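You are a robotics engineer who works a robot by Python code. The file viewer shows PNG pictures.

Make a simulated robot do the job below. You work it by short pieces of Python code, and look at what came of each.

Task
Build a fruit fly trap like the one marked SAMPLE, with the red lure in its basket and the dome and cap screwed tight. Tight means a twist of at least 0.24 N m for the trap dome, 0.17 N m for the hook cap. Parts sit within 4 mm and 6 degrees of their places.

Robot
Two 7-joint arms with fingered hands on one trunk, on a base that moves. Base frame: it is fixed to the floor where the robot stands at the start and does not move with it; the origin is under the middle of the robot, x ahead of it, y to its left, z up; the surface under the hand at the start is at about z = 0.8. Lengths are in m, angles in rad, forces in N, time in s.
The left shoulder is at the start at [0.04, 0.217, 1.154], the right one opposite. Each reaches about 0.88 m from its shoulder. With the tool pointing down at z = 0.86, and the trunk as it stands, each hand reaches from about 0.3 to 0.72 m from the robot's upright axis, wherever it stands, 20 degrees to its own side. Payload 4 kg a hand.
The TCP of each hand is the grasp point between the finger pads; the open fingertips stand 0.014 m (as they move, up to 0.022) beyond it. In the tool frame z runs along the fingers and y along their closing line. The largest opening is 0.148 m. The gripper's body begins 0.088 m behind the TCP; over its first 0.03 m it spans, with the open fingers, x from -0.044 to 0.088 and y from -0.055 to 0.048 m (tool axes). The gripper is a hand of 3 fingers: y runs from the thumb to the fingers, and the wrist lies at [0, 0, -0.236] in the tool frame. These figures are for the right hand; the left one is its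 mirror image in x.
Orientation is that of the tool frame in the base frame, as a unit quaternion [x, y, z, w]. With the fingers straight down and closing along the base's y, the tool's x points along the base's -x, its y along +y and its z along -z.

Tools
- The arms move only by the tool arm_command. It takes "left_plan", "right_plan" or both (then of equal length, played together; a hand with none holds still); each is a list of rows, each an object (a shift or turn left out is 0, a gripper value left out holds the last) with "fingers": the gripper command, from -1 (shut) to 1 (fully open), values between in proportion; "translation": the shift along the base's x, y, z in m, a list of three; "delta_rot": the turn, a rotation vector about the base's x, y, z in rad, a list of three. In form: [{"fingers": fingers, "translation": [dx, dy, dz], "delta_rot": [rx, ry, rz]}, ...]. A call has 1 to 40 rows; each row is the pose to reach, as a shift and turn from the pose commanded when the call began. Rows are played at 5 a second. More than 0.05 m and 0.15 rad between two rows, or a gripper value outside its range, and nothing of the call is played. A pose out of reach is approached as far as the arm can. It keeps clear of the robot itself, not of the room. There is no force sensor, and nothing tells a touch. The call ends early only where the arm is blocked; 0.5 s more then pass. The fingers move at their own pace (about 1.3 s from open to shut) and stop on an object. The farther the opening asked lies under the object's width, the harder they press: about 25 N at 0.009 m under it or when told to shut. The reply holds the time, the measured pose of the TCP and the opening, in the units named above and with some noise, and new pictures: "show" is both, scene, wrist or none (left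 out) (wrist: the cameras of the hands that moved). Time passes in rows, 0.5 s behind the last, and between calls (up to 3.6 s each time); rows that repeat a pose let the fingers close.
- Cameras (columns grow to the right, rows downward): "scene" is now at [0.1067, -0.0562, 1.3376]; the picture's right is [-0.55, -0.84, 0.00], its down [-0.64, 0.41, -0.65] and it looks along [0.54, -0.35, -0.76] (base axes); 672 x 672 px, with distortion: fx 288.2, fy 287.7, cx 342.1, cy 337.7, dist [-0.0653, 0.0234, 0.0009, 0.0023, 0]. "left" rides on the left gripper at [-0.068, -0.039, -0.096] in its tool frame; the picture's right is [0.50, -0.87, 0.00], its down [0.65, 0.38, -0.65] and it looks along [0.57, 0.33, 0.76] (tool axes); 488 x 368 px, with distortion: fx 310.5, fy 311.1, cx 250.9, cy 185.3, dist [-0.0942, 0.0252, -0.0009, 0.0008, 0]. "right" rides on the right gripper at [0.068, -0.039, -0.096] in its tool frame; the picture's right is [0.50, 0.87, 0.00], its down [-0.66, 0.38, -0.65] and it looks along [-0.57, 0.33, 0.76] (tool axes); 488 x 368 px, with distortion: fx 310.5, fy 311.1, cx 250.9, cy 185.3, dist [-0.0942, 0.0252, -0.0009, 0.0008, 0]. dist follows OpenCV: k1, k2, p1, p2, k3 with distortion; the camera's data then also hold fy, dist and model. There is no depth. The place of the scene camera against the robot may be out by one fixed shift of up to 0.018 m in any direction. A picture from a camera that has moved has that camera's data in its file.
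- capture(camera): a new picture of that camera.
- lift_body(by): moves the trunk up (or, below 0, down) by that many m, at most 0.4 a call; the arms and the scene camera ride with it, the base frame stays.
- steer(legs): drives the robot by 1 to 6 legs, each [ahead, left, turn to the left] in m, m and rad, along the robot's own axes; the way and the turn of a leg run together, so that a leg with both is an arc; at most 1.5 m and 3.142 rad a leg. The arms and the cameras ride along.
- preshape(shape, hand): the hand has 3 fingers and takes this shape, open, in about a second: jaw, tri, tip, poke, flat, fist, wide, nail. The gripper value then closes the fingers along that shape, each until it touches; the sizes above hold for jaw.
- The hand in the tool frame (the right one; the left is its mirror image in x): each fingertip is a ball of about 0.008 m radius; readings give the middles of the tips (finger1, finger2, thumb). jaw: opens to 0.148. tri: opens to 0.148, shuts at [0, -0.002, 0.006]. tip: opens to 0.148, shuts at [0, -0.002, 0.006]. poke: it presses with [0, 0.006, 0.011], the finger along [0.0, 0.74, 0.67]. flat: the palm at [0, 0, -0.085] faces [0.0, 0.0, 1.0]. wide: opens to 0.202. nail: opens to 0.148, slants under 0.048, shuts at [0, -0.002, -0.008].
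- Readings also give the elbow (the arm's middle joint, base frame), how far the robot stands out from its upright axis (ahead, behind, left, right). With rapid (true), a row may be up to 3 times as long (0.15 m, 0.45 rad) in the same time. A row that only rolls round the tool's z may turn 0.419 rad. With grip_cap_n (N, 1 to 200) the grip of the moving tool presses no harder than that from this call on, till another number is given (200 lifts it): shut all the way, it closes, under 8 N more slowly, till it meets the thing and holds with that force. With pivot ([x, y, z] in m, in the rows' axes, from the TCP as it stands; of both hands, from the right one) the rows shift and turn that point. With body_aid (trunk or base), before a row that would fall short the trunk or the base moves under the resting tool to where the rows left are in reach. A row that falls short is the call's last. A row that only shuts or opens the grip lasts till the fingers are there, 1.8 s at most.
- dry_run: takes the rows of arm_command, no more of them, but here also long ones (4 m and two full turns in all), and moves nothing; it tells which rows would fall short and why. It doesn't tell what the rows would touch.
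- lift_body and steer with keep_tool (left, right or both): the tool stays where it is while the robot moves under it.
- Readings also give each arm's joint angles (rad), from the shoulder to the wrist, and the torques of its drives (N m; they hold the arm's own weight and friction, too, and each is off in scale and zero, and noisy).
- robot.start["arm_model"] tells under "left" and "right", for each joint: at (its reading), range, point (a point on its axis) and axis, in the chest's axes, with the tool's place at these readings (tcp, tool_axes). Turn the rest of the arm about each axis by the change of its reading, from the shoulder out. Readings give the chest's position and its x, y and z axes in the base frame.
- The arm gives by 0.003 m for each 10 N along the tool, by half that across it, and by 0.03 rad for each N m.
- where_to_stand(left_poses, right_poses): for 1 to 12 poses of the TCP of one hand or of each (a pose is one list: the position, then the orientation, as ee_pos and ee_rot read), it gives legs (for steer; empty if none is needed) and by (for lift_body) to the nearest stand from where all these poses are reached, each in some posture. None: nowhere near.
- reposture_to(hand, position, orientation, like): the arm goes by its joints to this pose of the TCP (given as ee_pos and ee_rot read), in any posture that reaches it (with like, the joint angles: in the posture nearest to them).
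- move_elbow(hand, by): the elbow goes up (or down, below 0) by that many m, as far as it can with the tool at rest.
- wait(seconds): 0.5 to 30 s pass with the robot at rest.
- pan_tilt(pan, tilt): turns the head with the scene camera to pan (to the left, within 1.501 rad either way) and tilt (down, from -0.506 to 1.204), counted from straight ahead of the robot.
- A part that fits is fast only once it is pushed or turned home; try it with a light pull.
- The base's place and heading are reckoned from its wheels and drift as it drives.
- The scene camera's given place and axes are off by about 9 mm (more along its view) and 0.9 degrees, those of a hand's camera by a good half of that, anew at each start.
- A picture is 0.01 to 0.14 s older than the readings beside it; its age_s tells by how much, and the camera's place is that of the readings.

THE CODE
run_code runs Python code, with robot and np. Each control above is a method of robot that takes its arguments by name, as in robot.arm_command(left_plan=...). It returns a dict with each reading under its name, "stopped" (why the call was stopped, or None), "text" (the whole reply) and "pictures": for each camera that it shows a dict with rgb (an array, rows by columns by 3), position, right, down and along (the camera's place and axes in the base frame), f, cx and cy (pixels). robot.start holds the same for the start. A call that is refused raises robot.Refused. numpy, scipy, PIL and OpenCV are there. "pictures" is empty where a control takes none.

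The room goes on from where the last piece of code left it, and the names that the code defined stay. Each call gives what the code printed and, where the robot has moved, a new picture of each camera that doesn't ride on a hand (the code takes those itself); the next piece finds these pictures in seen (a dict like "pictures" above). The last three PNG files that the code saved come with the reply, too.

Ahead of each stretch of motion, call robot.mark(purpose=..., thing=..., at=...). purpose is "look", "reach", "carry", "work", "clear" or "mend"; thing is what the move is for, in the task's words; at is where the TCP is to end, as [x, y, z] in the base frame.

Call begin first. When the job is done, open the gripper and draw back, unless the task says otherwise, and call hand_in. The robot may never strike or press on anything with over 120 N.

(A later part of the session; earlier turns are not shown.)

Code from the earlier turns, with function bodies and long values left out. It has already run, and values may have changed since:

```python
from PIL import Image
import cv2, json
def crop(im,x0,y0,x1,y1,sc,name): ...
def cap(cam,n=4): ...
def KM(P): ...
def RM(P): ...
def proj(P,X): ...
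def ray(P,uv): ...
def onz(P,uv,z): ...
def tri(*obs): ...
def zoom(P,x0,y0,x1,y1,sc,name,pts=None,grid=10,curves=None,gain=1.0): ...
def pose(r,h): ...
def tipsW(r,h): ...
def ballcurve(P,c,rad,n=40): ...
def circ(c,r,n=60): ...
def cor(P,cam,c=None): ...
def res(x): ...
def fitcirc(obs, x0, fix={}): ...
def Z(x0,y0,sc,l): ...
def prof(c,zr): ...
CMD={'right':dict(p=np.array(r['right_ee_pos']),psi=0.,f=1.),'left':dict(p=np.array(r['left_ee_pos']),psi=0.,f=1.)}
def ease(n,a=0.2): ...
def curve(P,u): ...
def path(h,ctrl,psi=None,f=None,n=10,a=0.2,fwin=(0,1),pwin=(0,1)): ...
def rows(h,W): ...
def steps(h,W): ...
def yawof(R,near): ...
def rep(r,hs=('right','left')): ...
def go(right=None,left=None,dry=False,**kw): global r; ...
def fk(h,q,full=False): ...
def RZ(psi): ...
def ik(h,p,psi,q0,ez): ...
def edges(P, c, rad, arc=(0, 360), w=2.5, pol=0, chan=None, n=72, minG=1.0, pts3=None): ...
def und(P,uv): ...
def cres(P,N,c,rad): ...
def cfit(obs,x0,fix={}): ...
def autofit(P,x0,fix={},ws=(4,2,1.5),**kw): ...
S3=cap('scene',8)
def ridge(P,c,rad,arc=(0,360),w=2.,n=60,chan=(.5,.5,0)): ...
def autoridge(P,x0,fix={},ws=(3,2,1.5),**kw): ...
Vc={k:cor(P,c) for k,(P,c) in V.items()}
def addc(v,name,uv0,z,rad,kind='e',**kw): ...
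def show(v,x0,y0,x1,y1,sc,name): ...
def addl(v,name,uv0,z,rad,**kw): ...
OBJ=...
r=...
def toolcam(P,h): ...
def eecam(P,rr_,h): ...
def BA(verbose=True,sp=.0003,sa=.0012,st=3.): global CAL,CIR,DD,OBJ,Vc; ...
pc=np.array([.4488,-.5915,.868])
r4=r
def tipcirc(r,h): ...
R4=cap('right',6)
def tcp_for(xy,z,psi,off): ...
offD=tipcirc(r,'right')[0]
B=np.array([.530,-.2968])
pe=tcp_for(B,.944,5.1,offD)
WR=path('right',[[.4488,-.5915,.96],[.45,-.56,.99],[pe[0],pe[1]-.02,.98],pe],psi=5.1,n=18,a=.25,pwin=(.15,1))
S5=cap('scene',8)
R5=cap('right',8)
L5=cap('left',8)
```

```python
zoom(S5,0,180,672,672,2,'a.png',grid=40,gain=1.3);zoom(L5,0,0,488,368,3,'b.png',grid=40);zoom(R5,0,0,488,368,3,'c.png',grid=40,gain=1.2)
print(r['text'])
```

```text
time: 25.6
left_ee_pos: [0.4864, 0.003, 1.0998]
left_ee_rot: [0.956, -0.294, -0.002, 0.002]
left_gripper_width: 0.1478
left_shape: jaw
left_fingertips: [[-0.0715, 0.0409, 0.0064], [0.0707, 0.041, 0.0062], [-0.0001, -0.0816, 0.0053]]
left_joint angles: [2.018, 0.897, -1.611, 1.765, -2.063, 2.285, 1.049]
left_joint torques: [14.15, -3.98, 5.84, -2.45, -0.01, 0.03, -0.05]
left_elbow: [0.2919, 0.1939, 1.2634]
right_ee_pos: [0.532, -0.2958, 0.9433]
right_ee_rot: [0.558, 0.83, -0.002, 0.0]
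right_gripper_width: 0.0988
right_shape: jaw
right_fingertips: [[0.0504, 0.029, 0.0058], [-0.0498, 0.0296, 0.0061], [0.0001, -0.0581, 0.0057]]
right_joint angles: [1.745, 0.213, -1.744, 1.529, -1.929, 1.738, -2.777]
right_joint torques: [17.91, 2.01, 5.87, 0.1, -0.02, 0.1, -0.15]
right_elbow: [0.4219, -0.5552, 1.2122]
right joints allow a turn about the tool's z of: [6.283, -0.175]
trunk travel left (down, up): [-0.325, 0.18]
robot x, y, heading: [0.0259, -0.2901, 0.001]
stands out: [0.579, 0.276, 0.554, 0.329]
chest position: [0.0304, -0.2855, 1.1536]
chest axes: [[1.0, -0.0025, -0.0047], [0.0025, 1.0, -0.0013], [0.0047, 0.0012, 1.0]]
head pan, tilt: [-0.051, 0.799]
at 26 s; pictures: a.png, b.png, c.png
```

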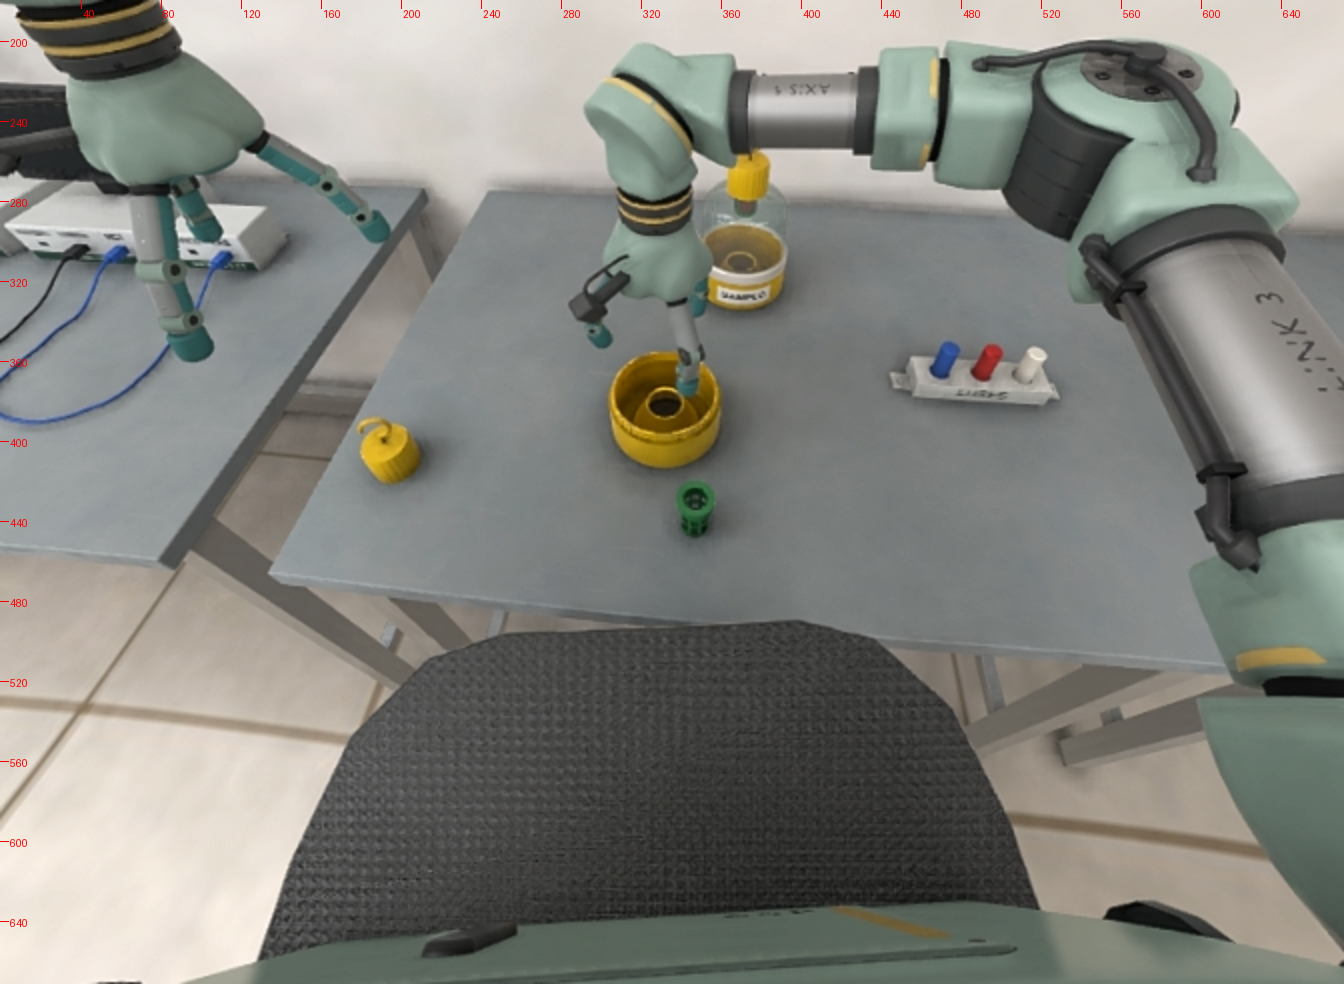

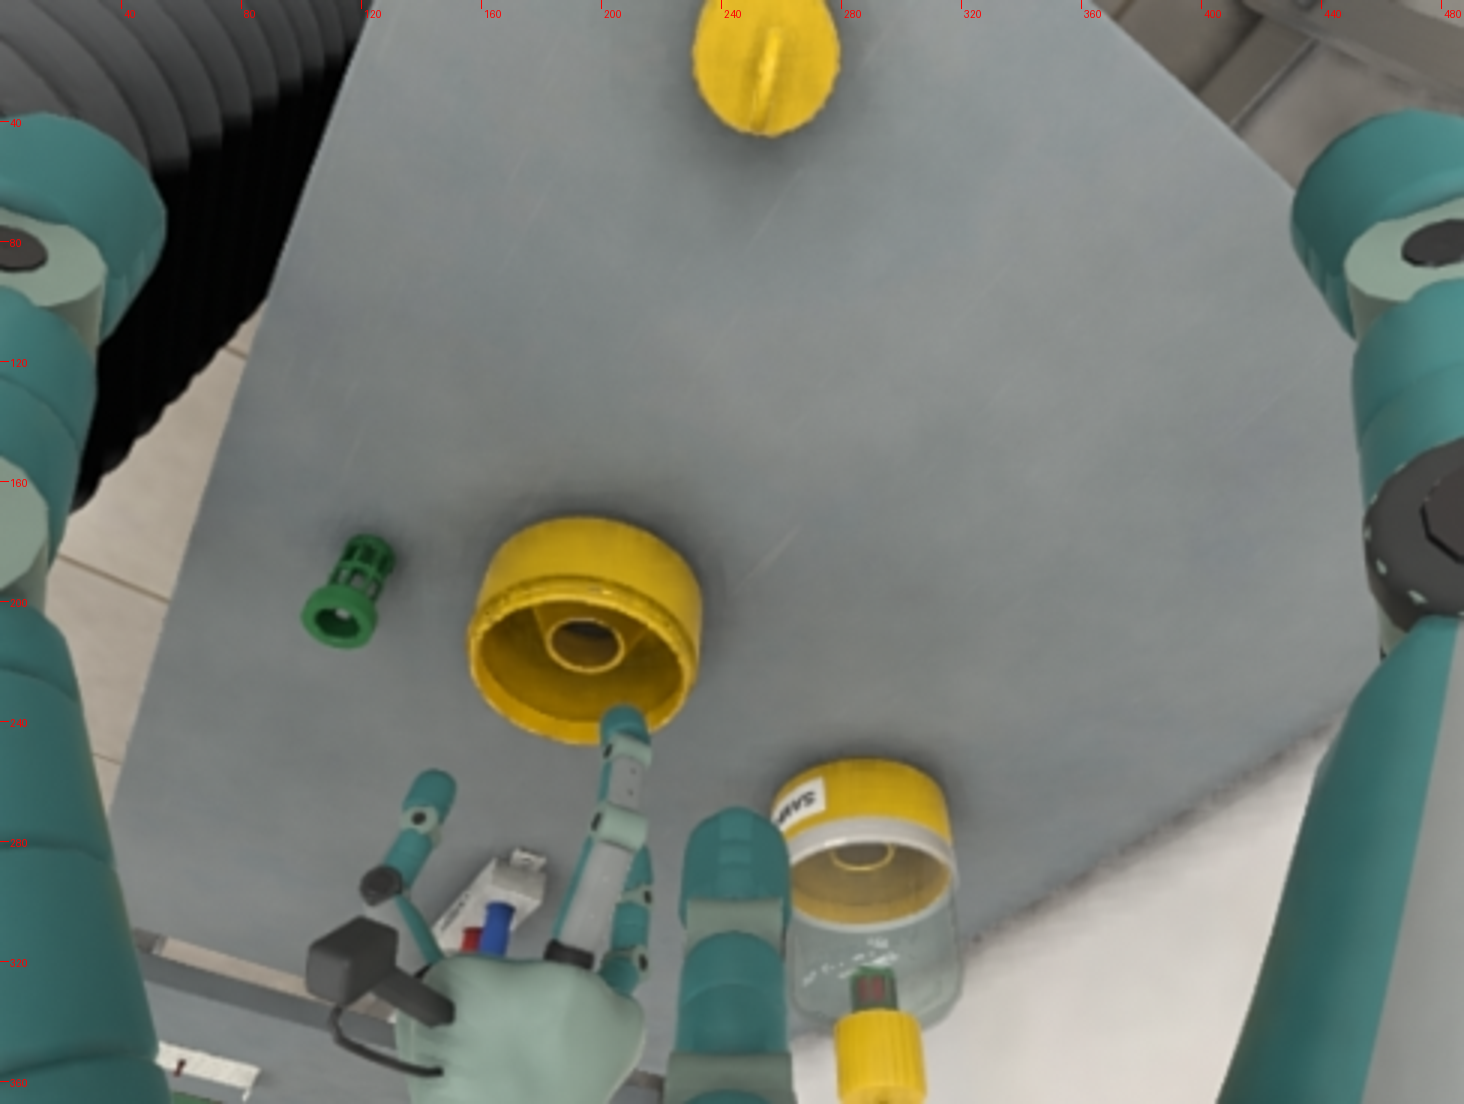

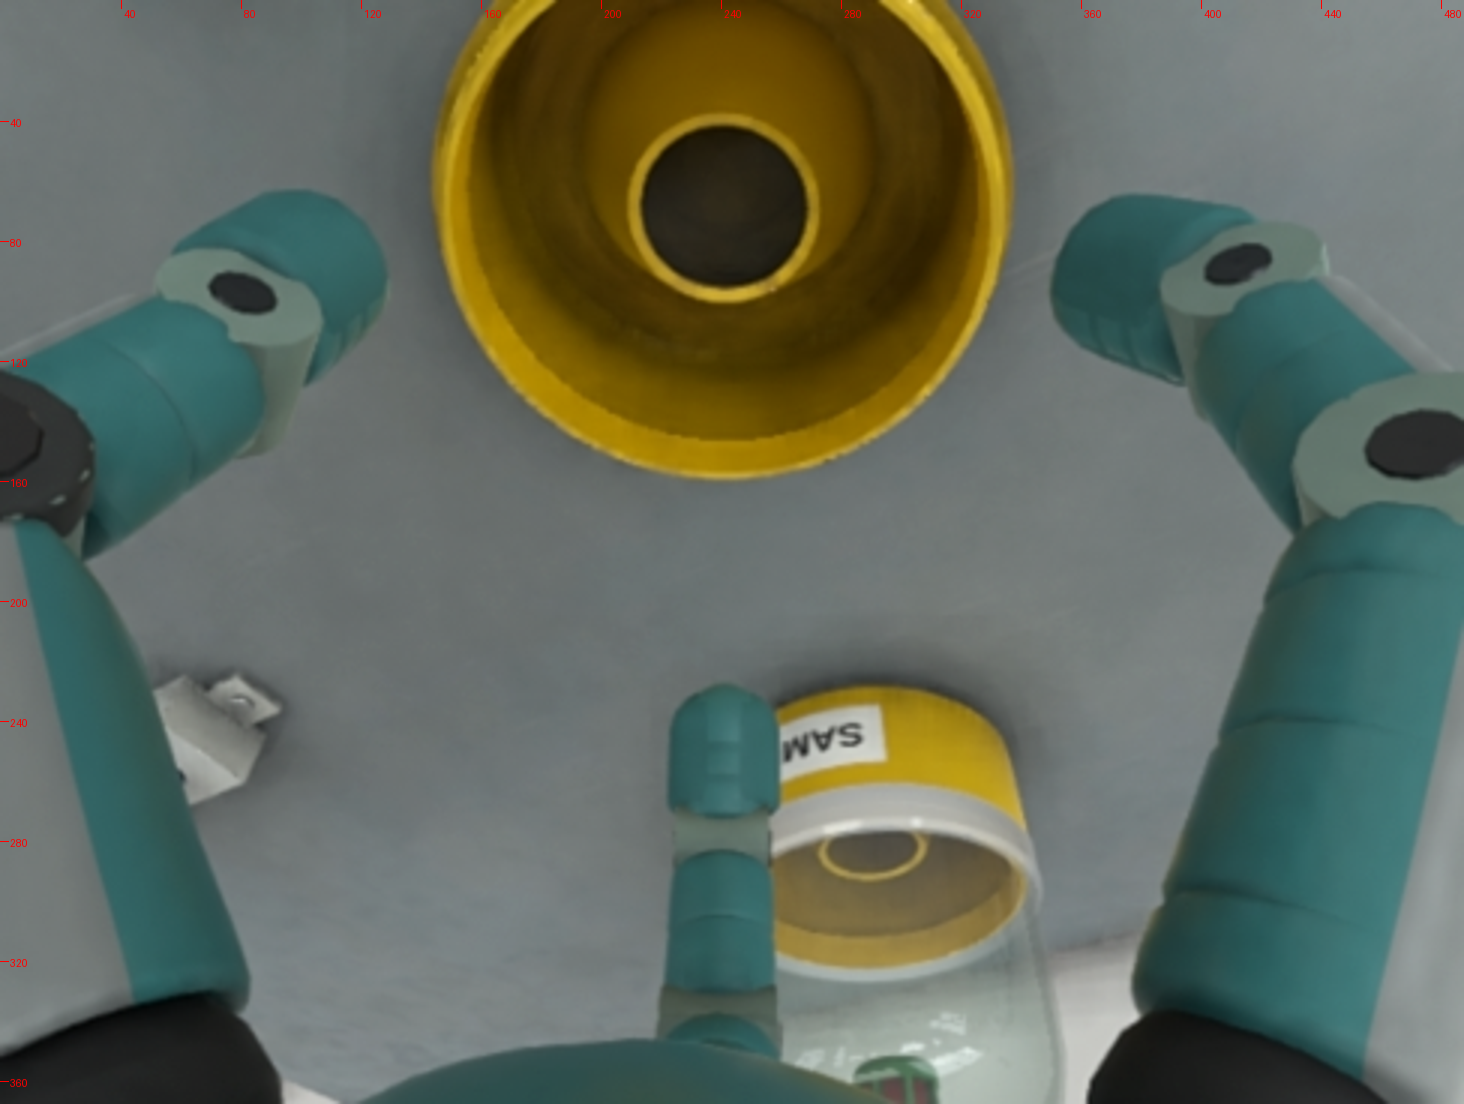

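```python
def topview(P,z,x0,x1,y0,y1,res=.003):
    xs=np.arange(x1,x0,-res);ys=np.arange(y1,y0,-res);X,Y=np.meshgrid(xs,ys,indexing='ij');W=np.c_[X.ravel(),Y.ravel(),np.full(X.size,z)]
    uv=proj(P,W).astype(np.float32);c=(W-P['position'])@RM(P).T;uv[(c[:,2]<.05)|(np.hypot(c[:,0],c[:,1])>1.9*c[:,2])]=-10
    return cv2.remap(P['rgb'],uv[:,0].reshape(X.shape),uv[:,1].reshape(X.shape),cv2.INTER_LINEAR)
ims=[topview(cor(P,c),.8,.1,1.1,-1.3,.2) for P,c in((S5,'scene'),(L5,'left'),(R5,'right'),(S3,'scene'))]
Image.fromarray(np.vstack([np.hstack(ims[:2]),np.hstack(ims[2:])])).resize((1500,1002)).save('a.png')
zoom(S5,470,490,640,672,6,'b.png',gain=1.6)
zoom(L5,0,60,140,368,4,'c.png',gain=1.2)
```

```text
at 26 s; pictures: a.png, b.png, c.png
```

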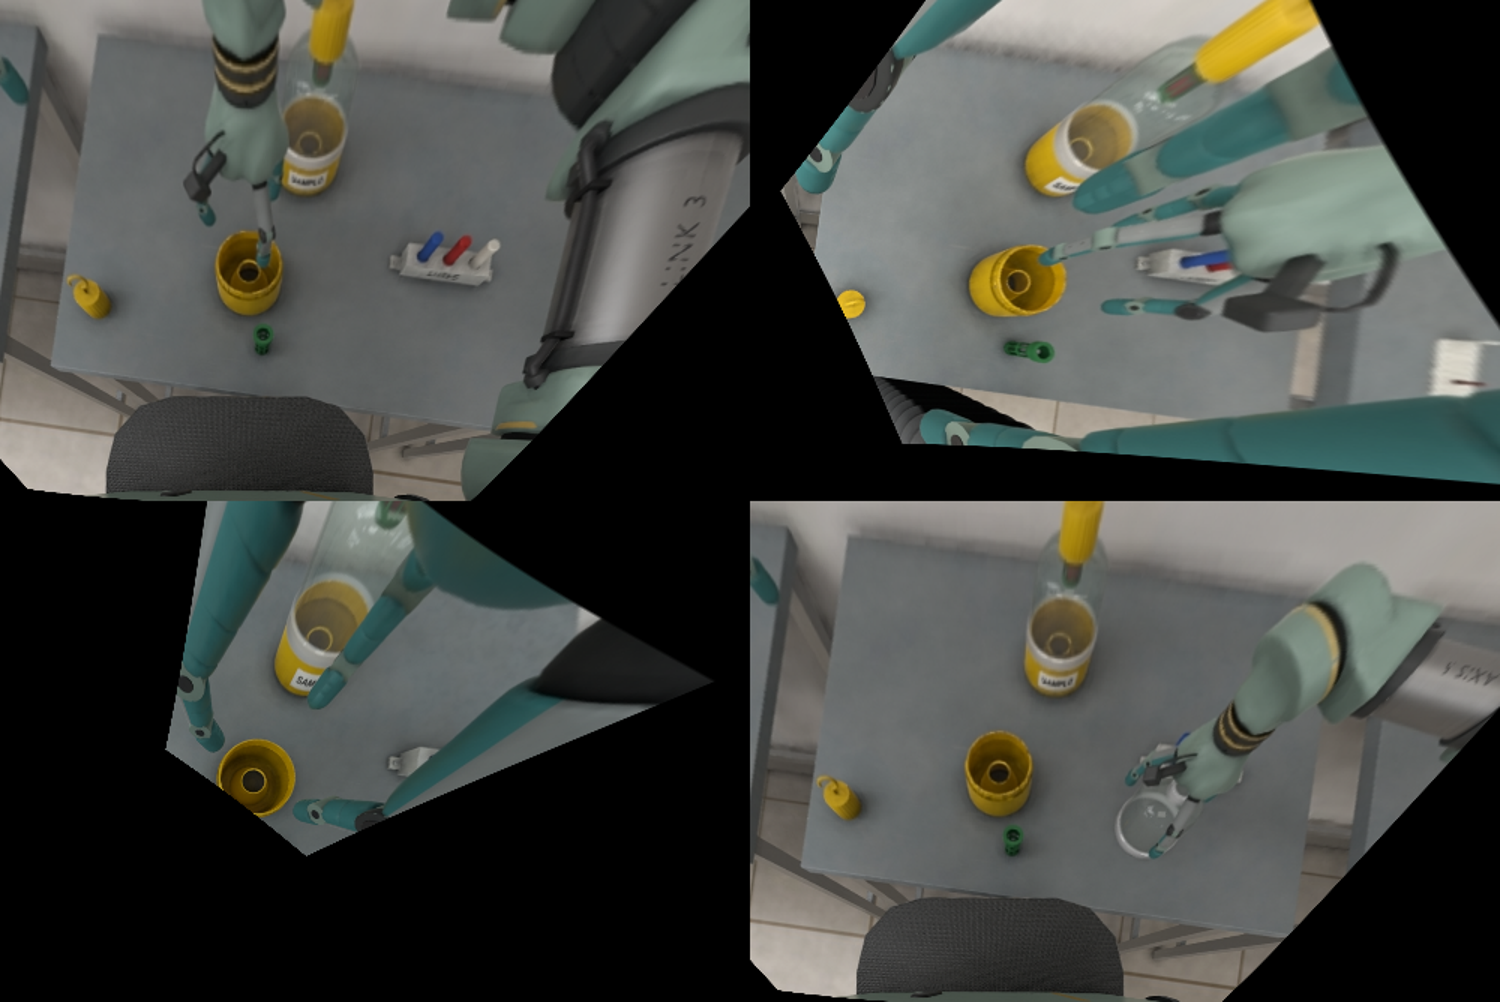

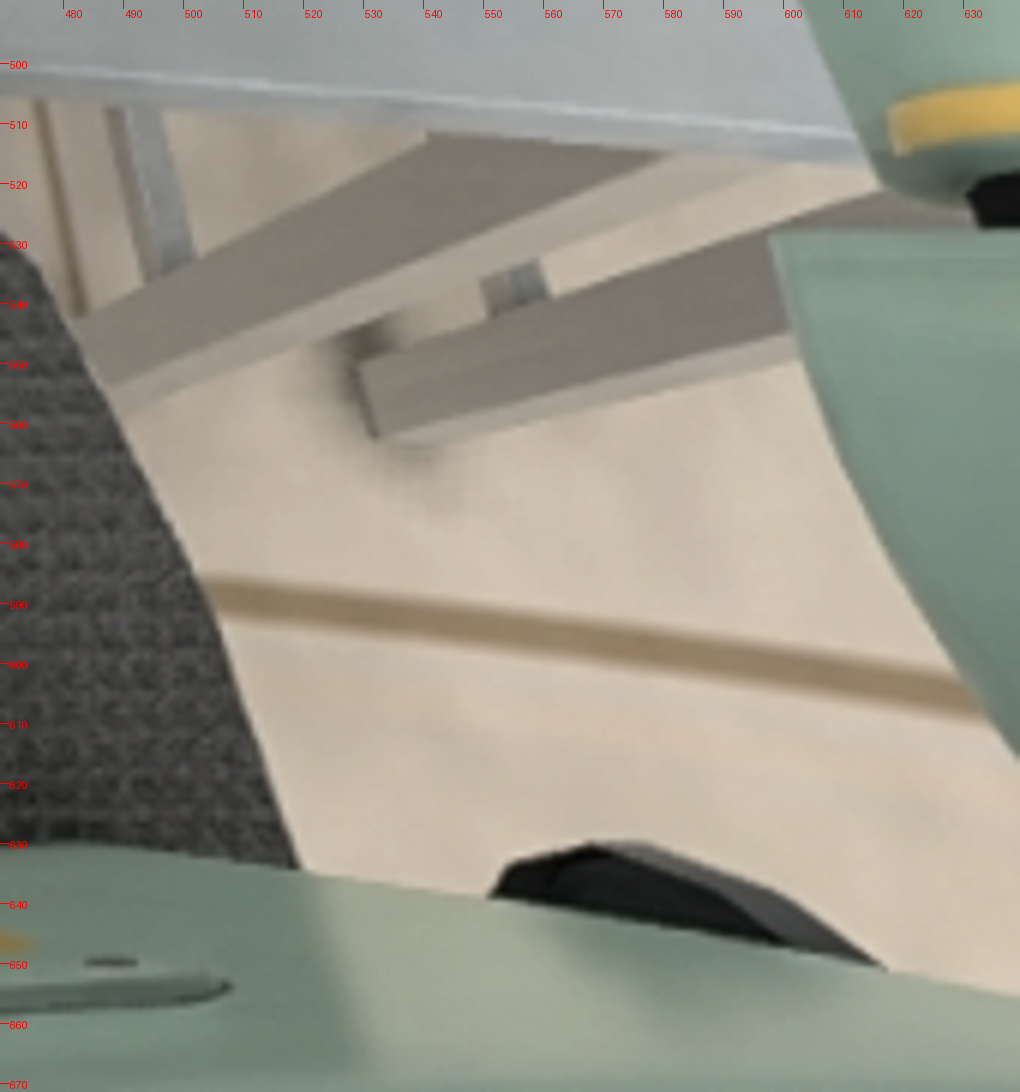

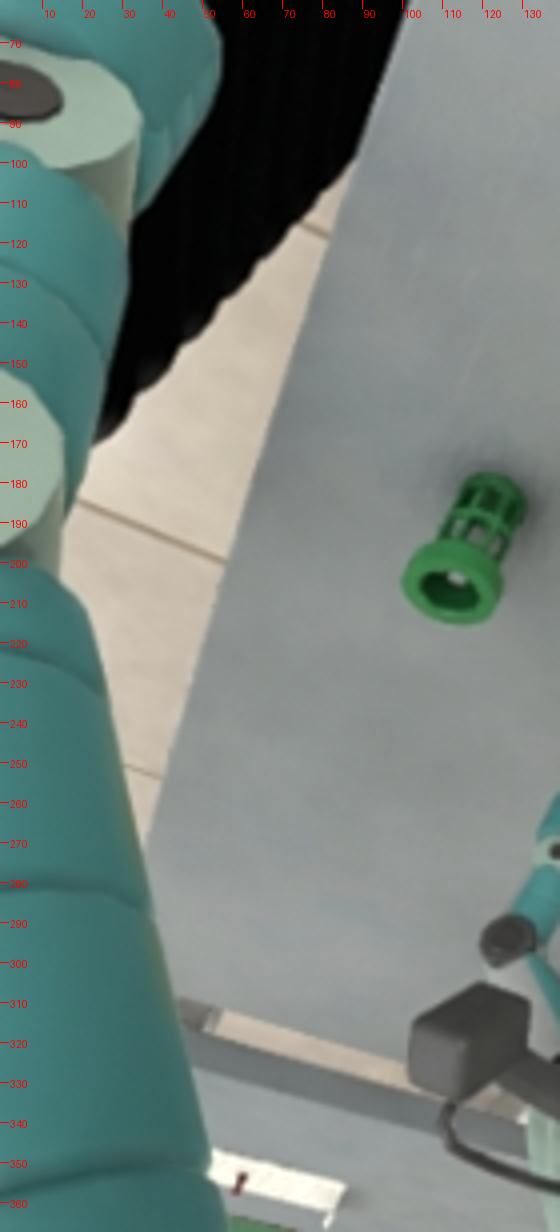

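```python
robot.mark(purpose='mend',thing='trap dome',at=[float(x) for x in CMD['right']['p']])
r=robot.pan_tilt(pan=-1.45,tilt=1.0)
P=cap('scene',6);Sx=P;zoom(P,0,0,672,672,2,'a.png',grid=40,gain=1.2)
```

```text
at 28 s; pictures: scene, a.png
```

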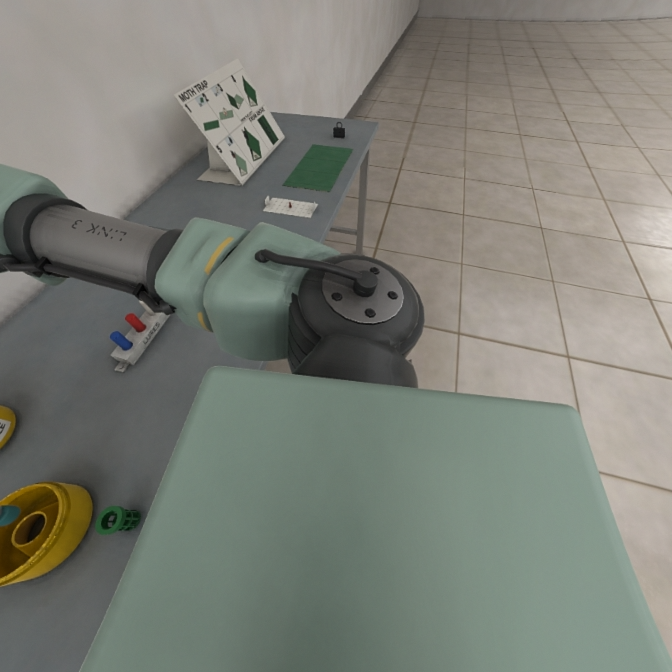

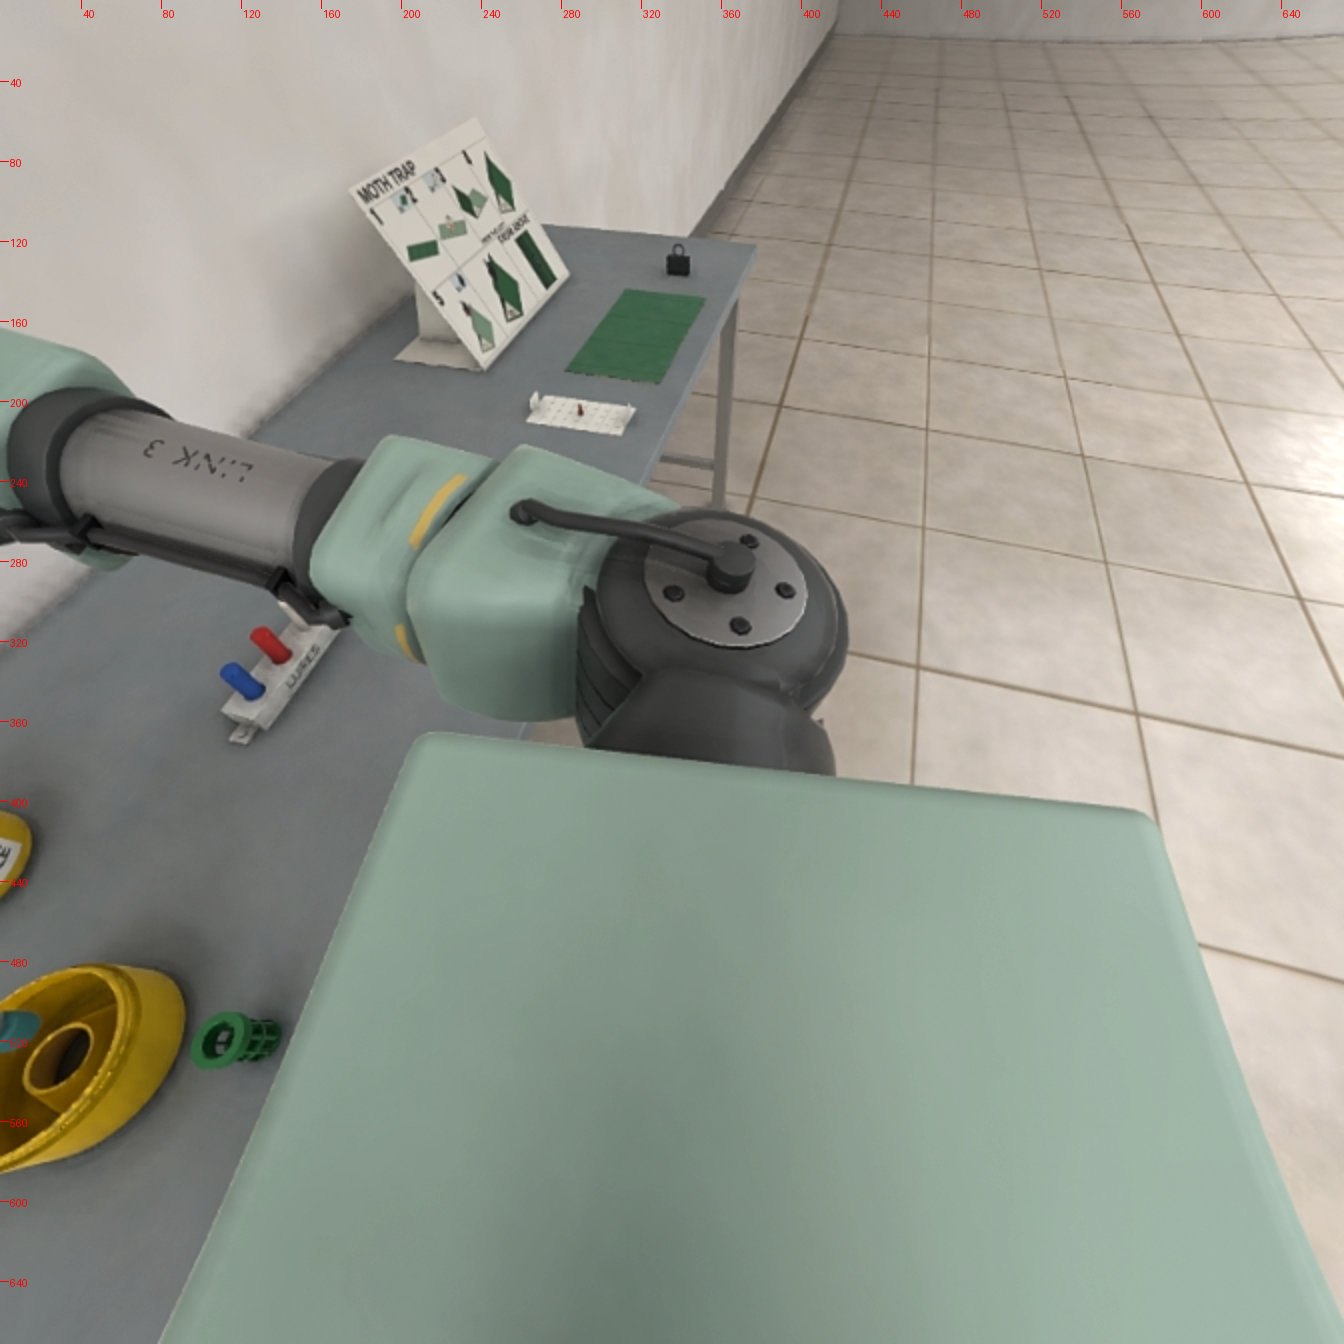

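```python
WR=path('right',[[.53,-.32,1.05],[.42,-.80,1.04],[.10,-.86,.98]],psi=1.6,f=1.,n=28,a=.15,pwin=(0,1),fwin=(.1,.5))
go(WR,dry=True)
W2=WR+[(np.array([.0,-.88,.9]),1.2,1),(np.array([-.02,-.88,.65]),.4,1)]
go(W2,dry=True)
```

```text
right (np.float64(0.039544552011188526), np.float64(0.14700000000000024))
every row is in reach
right fingertips at the last pose, as now bent (base frame): [[0.072, -0.911, 0.974], [0.07, -0.811, 0.974], [0.158, -0.858, 0.974]]
right (np.float64(0.25079872407968906), np.float64(0.7999999999999999))
every row is in reach
right fingertips at the last pose, as now bent (base frame): [[-0.077, -0.873, 0.644], [0.015, -0.834, 0.644], [0.003, -0.933, 0.644]]
at 28 s; pictures: scene
```

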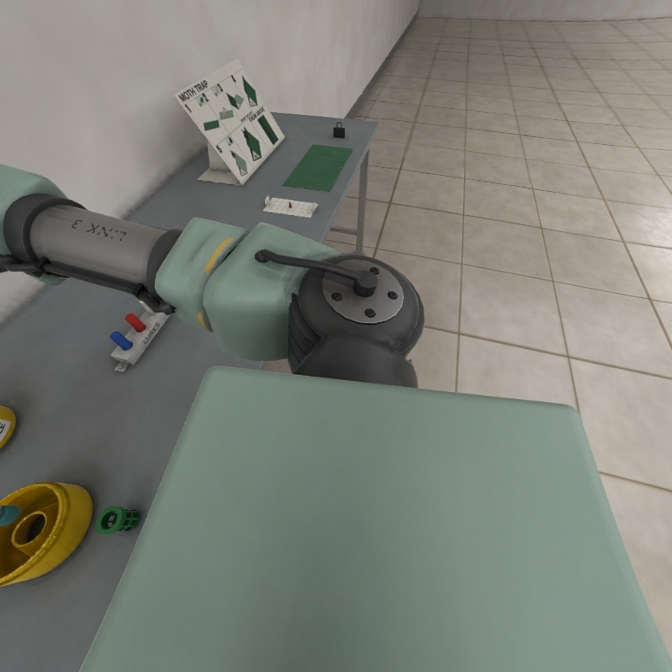

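```python
robot.mark(purpose='mend',thing='trap dome',at=[.10,-.86,.98])
go(WR);r6=r
R6=cap('right',6);L6=cap('left',4)
zoom(R6,0,0,488,368,3,'a.png',grid=40,gain=1.1);zoom(L6,0,0,488,368,2,'b.png',grid=40)
```

```text
t 34.2 stopped None base [0.0259, -0.2901, 0.001] chest [0.0277, -0.2881, 1.1546]
right p [ 0.1006 -0.8609  0.9801] err mm [ 0.6 -0.9  0.1] psi 1.602 err 0.002 z [-0.0043  0.0013 -1.    ] w 0.148
   q [1.689, 2.311, -1.367, 2.166, -2.354, 2.361, -1.056] tau [-6.11, -1.54, 5.48, 0.76, 0.0, 0.14, -0.13] elbow [-0.1603, -0.7906, 1.1347]
   tips [[0.0707, 0.0411, 0.0063], [-0.0706, 0.0416, 0.0057], [-0.0004, -0.0823, 0.006]]
at 34 s; pictures: scene, a.png, b.png
```

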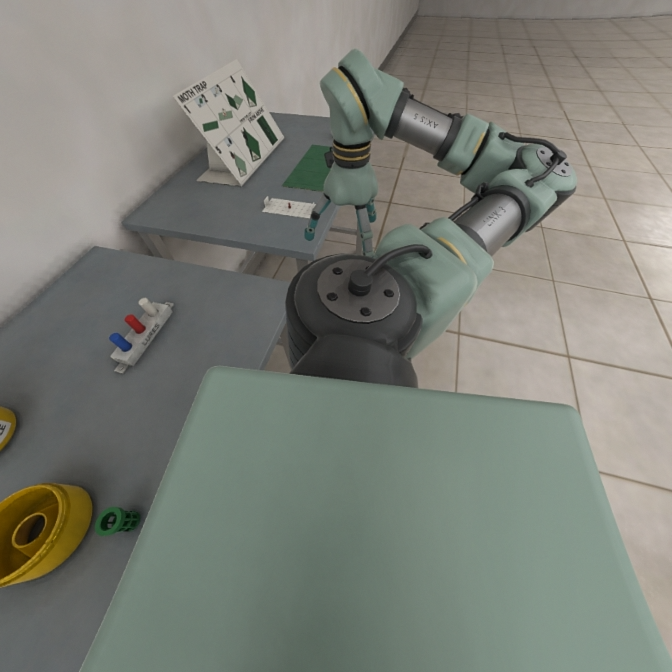

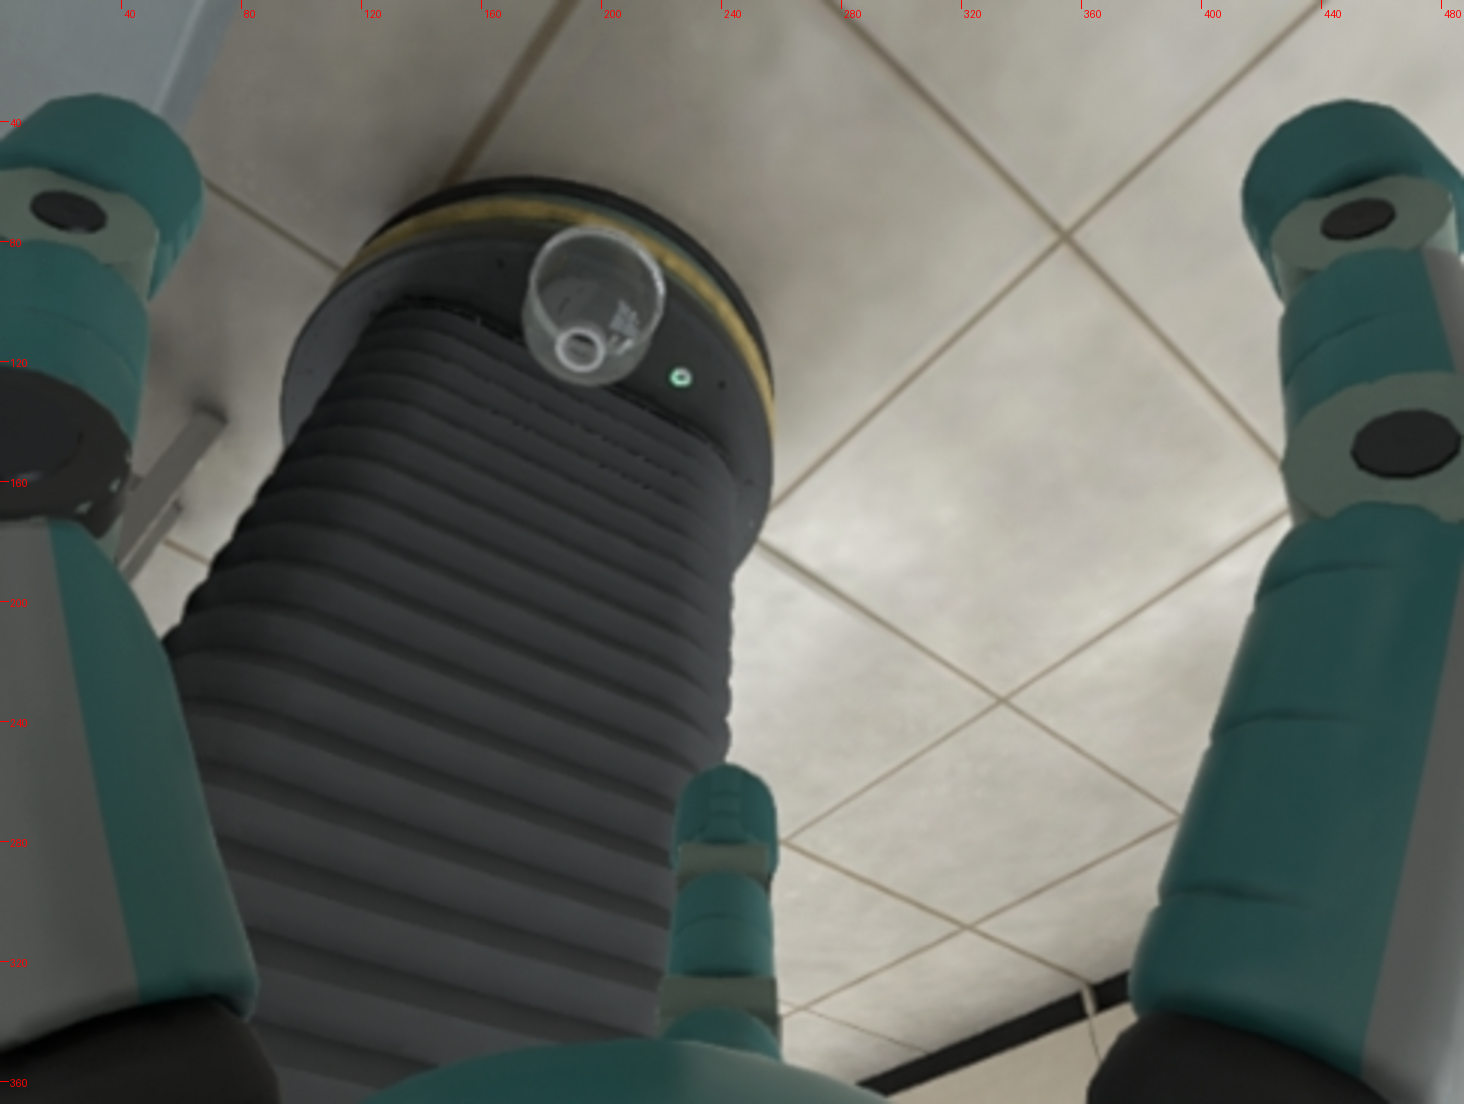

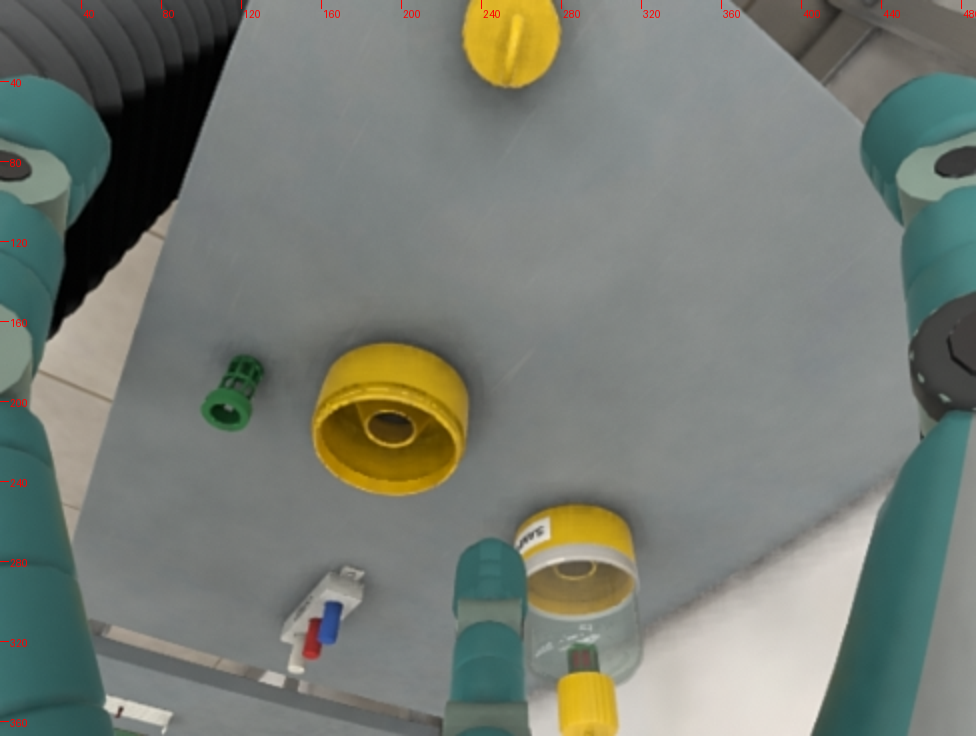

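```python
R6c=cor(eecam(R6,r6,'right'),'right')
zoom(R6c,150,55,250,145,12,'a.png',grid=5,gain=1.5)
for z in (.15,.2,.25,.3,.35):
    c=onz(R6c,(199,97),z);n=onz(R6c,(193,115.5),z+.119);print(z,c,n,np.linalg.norm(onz(R6c,(177,97),z)-onz(R6c,(221,97),z))/2)
for z in (.15,.2,.25,.3):
    E=[(96,125),(110,100),(140,83),(170,79),(230,103),(250,128),(256,155)]
    print(z,cfit([(R6c,E)],[.026,-.29,z,.27],{2:z}), onz(R6c,(133,99),z),onz(R6c,(240,150),z))
```

```text
0.15 [ 0.0453 -0.4793  0.15  ] [ 0.0461 -0.4756  0.269 ] 0.07080170119757277
0.2 [ 0.0502 -0.5034  0.2   ] [ 0.0518 -0.5035  0.319 ] 0.06700128100101452
0.25 [ 0.0552 -0.5275  0.25  ] [ 0.0574 -0.5313  0.369 ] 0.06320086080445629
0.3 [ 0.0602 -0.5516  0.3   ] [ 0.0631 -0.5592  0.419 ] 0.059400440607898015
0.35 [ 0.0651 -0.5757  0.35  ] [ 0.0687 -0.587   0.469 ] 0.05560002041133977
0.15 (array([ 0.0109, -0.2242,  0.15  ,  0.2952]), 0.25, 7) [ 0.226  -0.3605  0.15  ] [-0.172  -0.3743  0.15  ]
0.2 (array([ 0.0177, -0.262 ,  0.2   ,  0.2794]), 0.25, 7) [ 0.2213 -0.391   0.2   ] [-0.1553 -0.404   0.2   ]
0.25 (array([ 0.0246, -0.2998,  0.25  ,  0.2635]), 0.25, 7) [ 0.2165 -0.4215  0.25  ] [-0.1387 -0.4337  0.25  ]
0.3 (array([ 0.0314, -0.3376,  0.3   ,  0.2477]), 0.25, 7) [ 0.2118 -0.4519  0.3   ] [-0.1221 -0.4635  0.3   ]
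at 34 s; pictures: a.png
```

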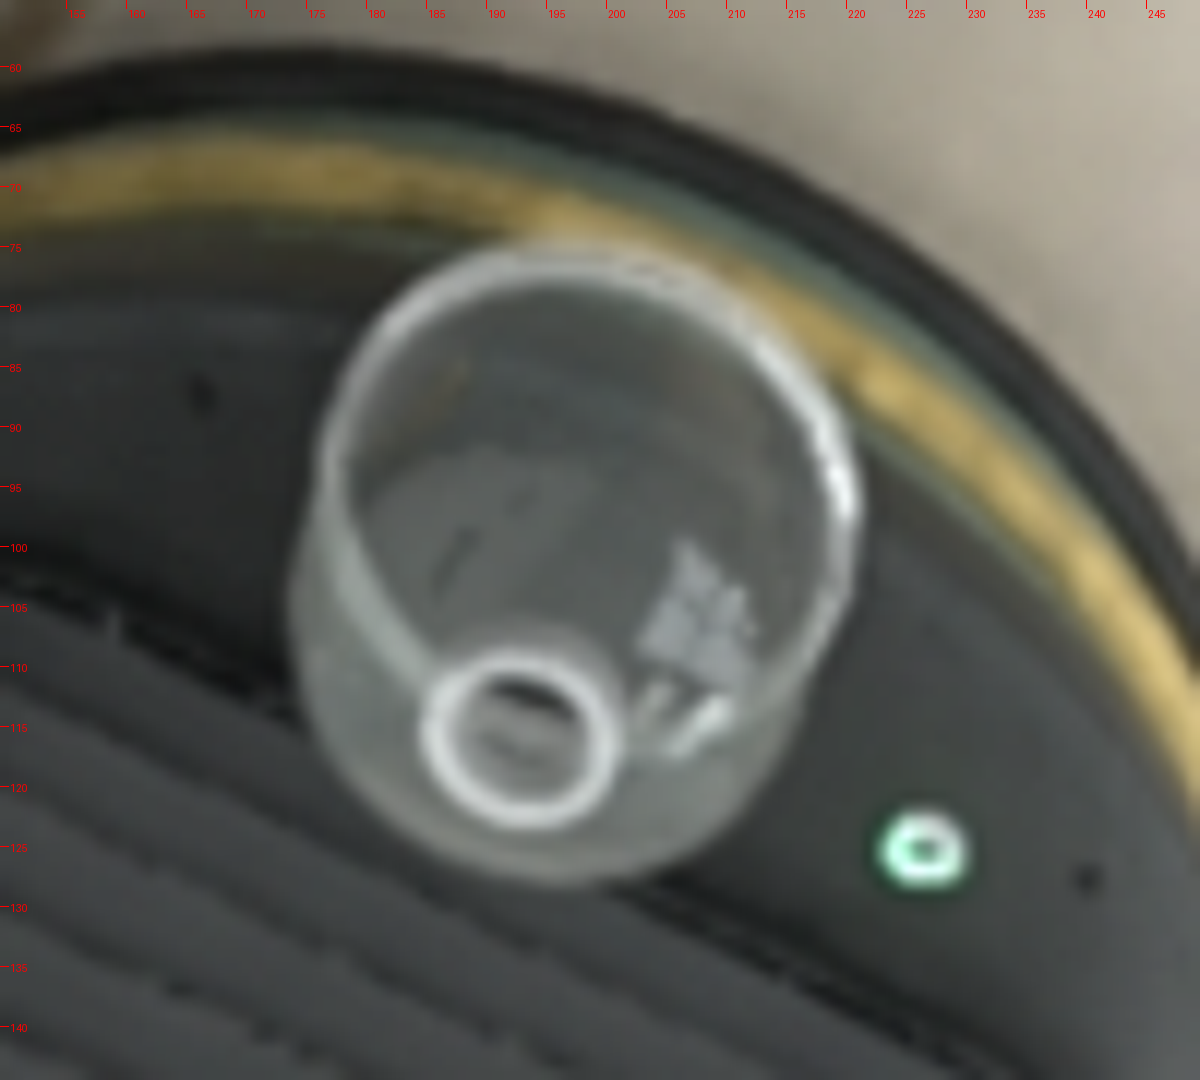

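```python
def enh(P,x0,y0,x1,y1,sc,name,lo=60,hi=140,curves=None):
    Q=dict(P);Q['rgb']=np.clip((P['rgb'].astype(float)-lo)/(hi-lo)*255,0,255).astype(np.uint8);zoom(Q,x0,y0,x1,y1,sc,name,curves=curves,grid=20)
R4c=cor(eecam(R4,r4,'right'),'right')
enh(R4c,20,0,440,320,3,'a.png')
c=OBJ['sample'];L3c=Vc['L3']
pr=[(.865,.057),(.91,.057),(.925,.056),(.94,.048)]
enh(L3c,245,240,335,368,9,'b.png',90,220,curves=[proj(L3c,circ([c[0],c[1],z],rr_,40)) for z,rr_ in pr])
c=OBJ['dome']
enh(L3c,70,245,160,335,11,'c.png',90,190,curves=[proj(L3c,circ([c[0],c[1],z-.048],rr_,40)) for z,rr_ in pr])
```

```text
at 34 s; pictures: a.png, b.png, c.png
```

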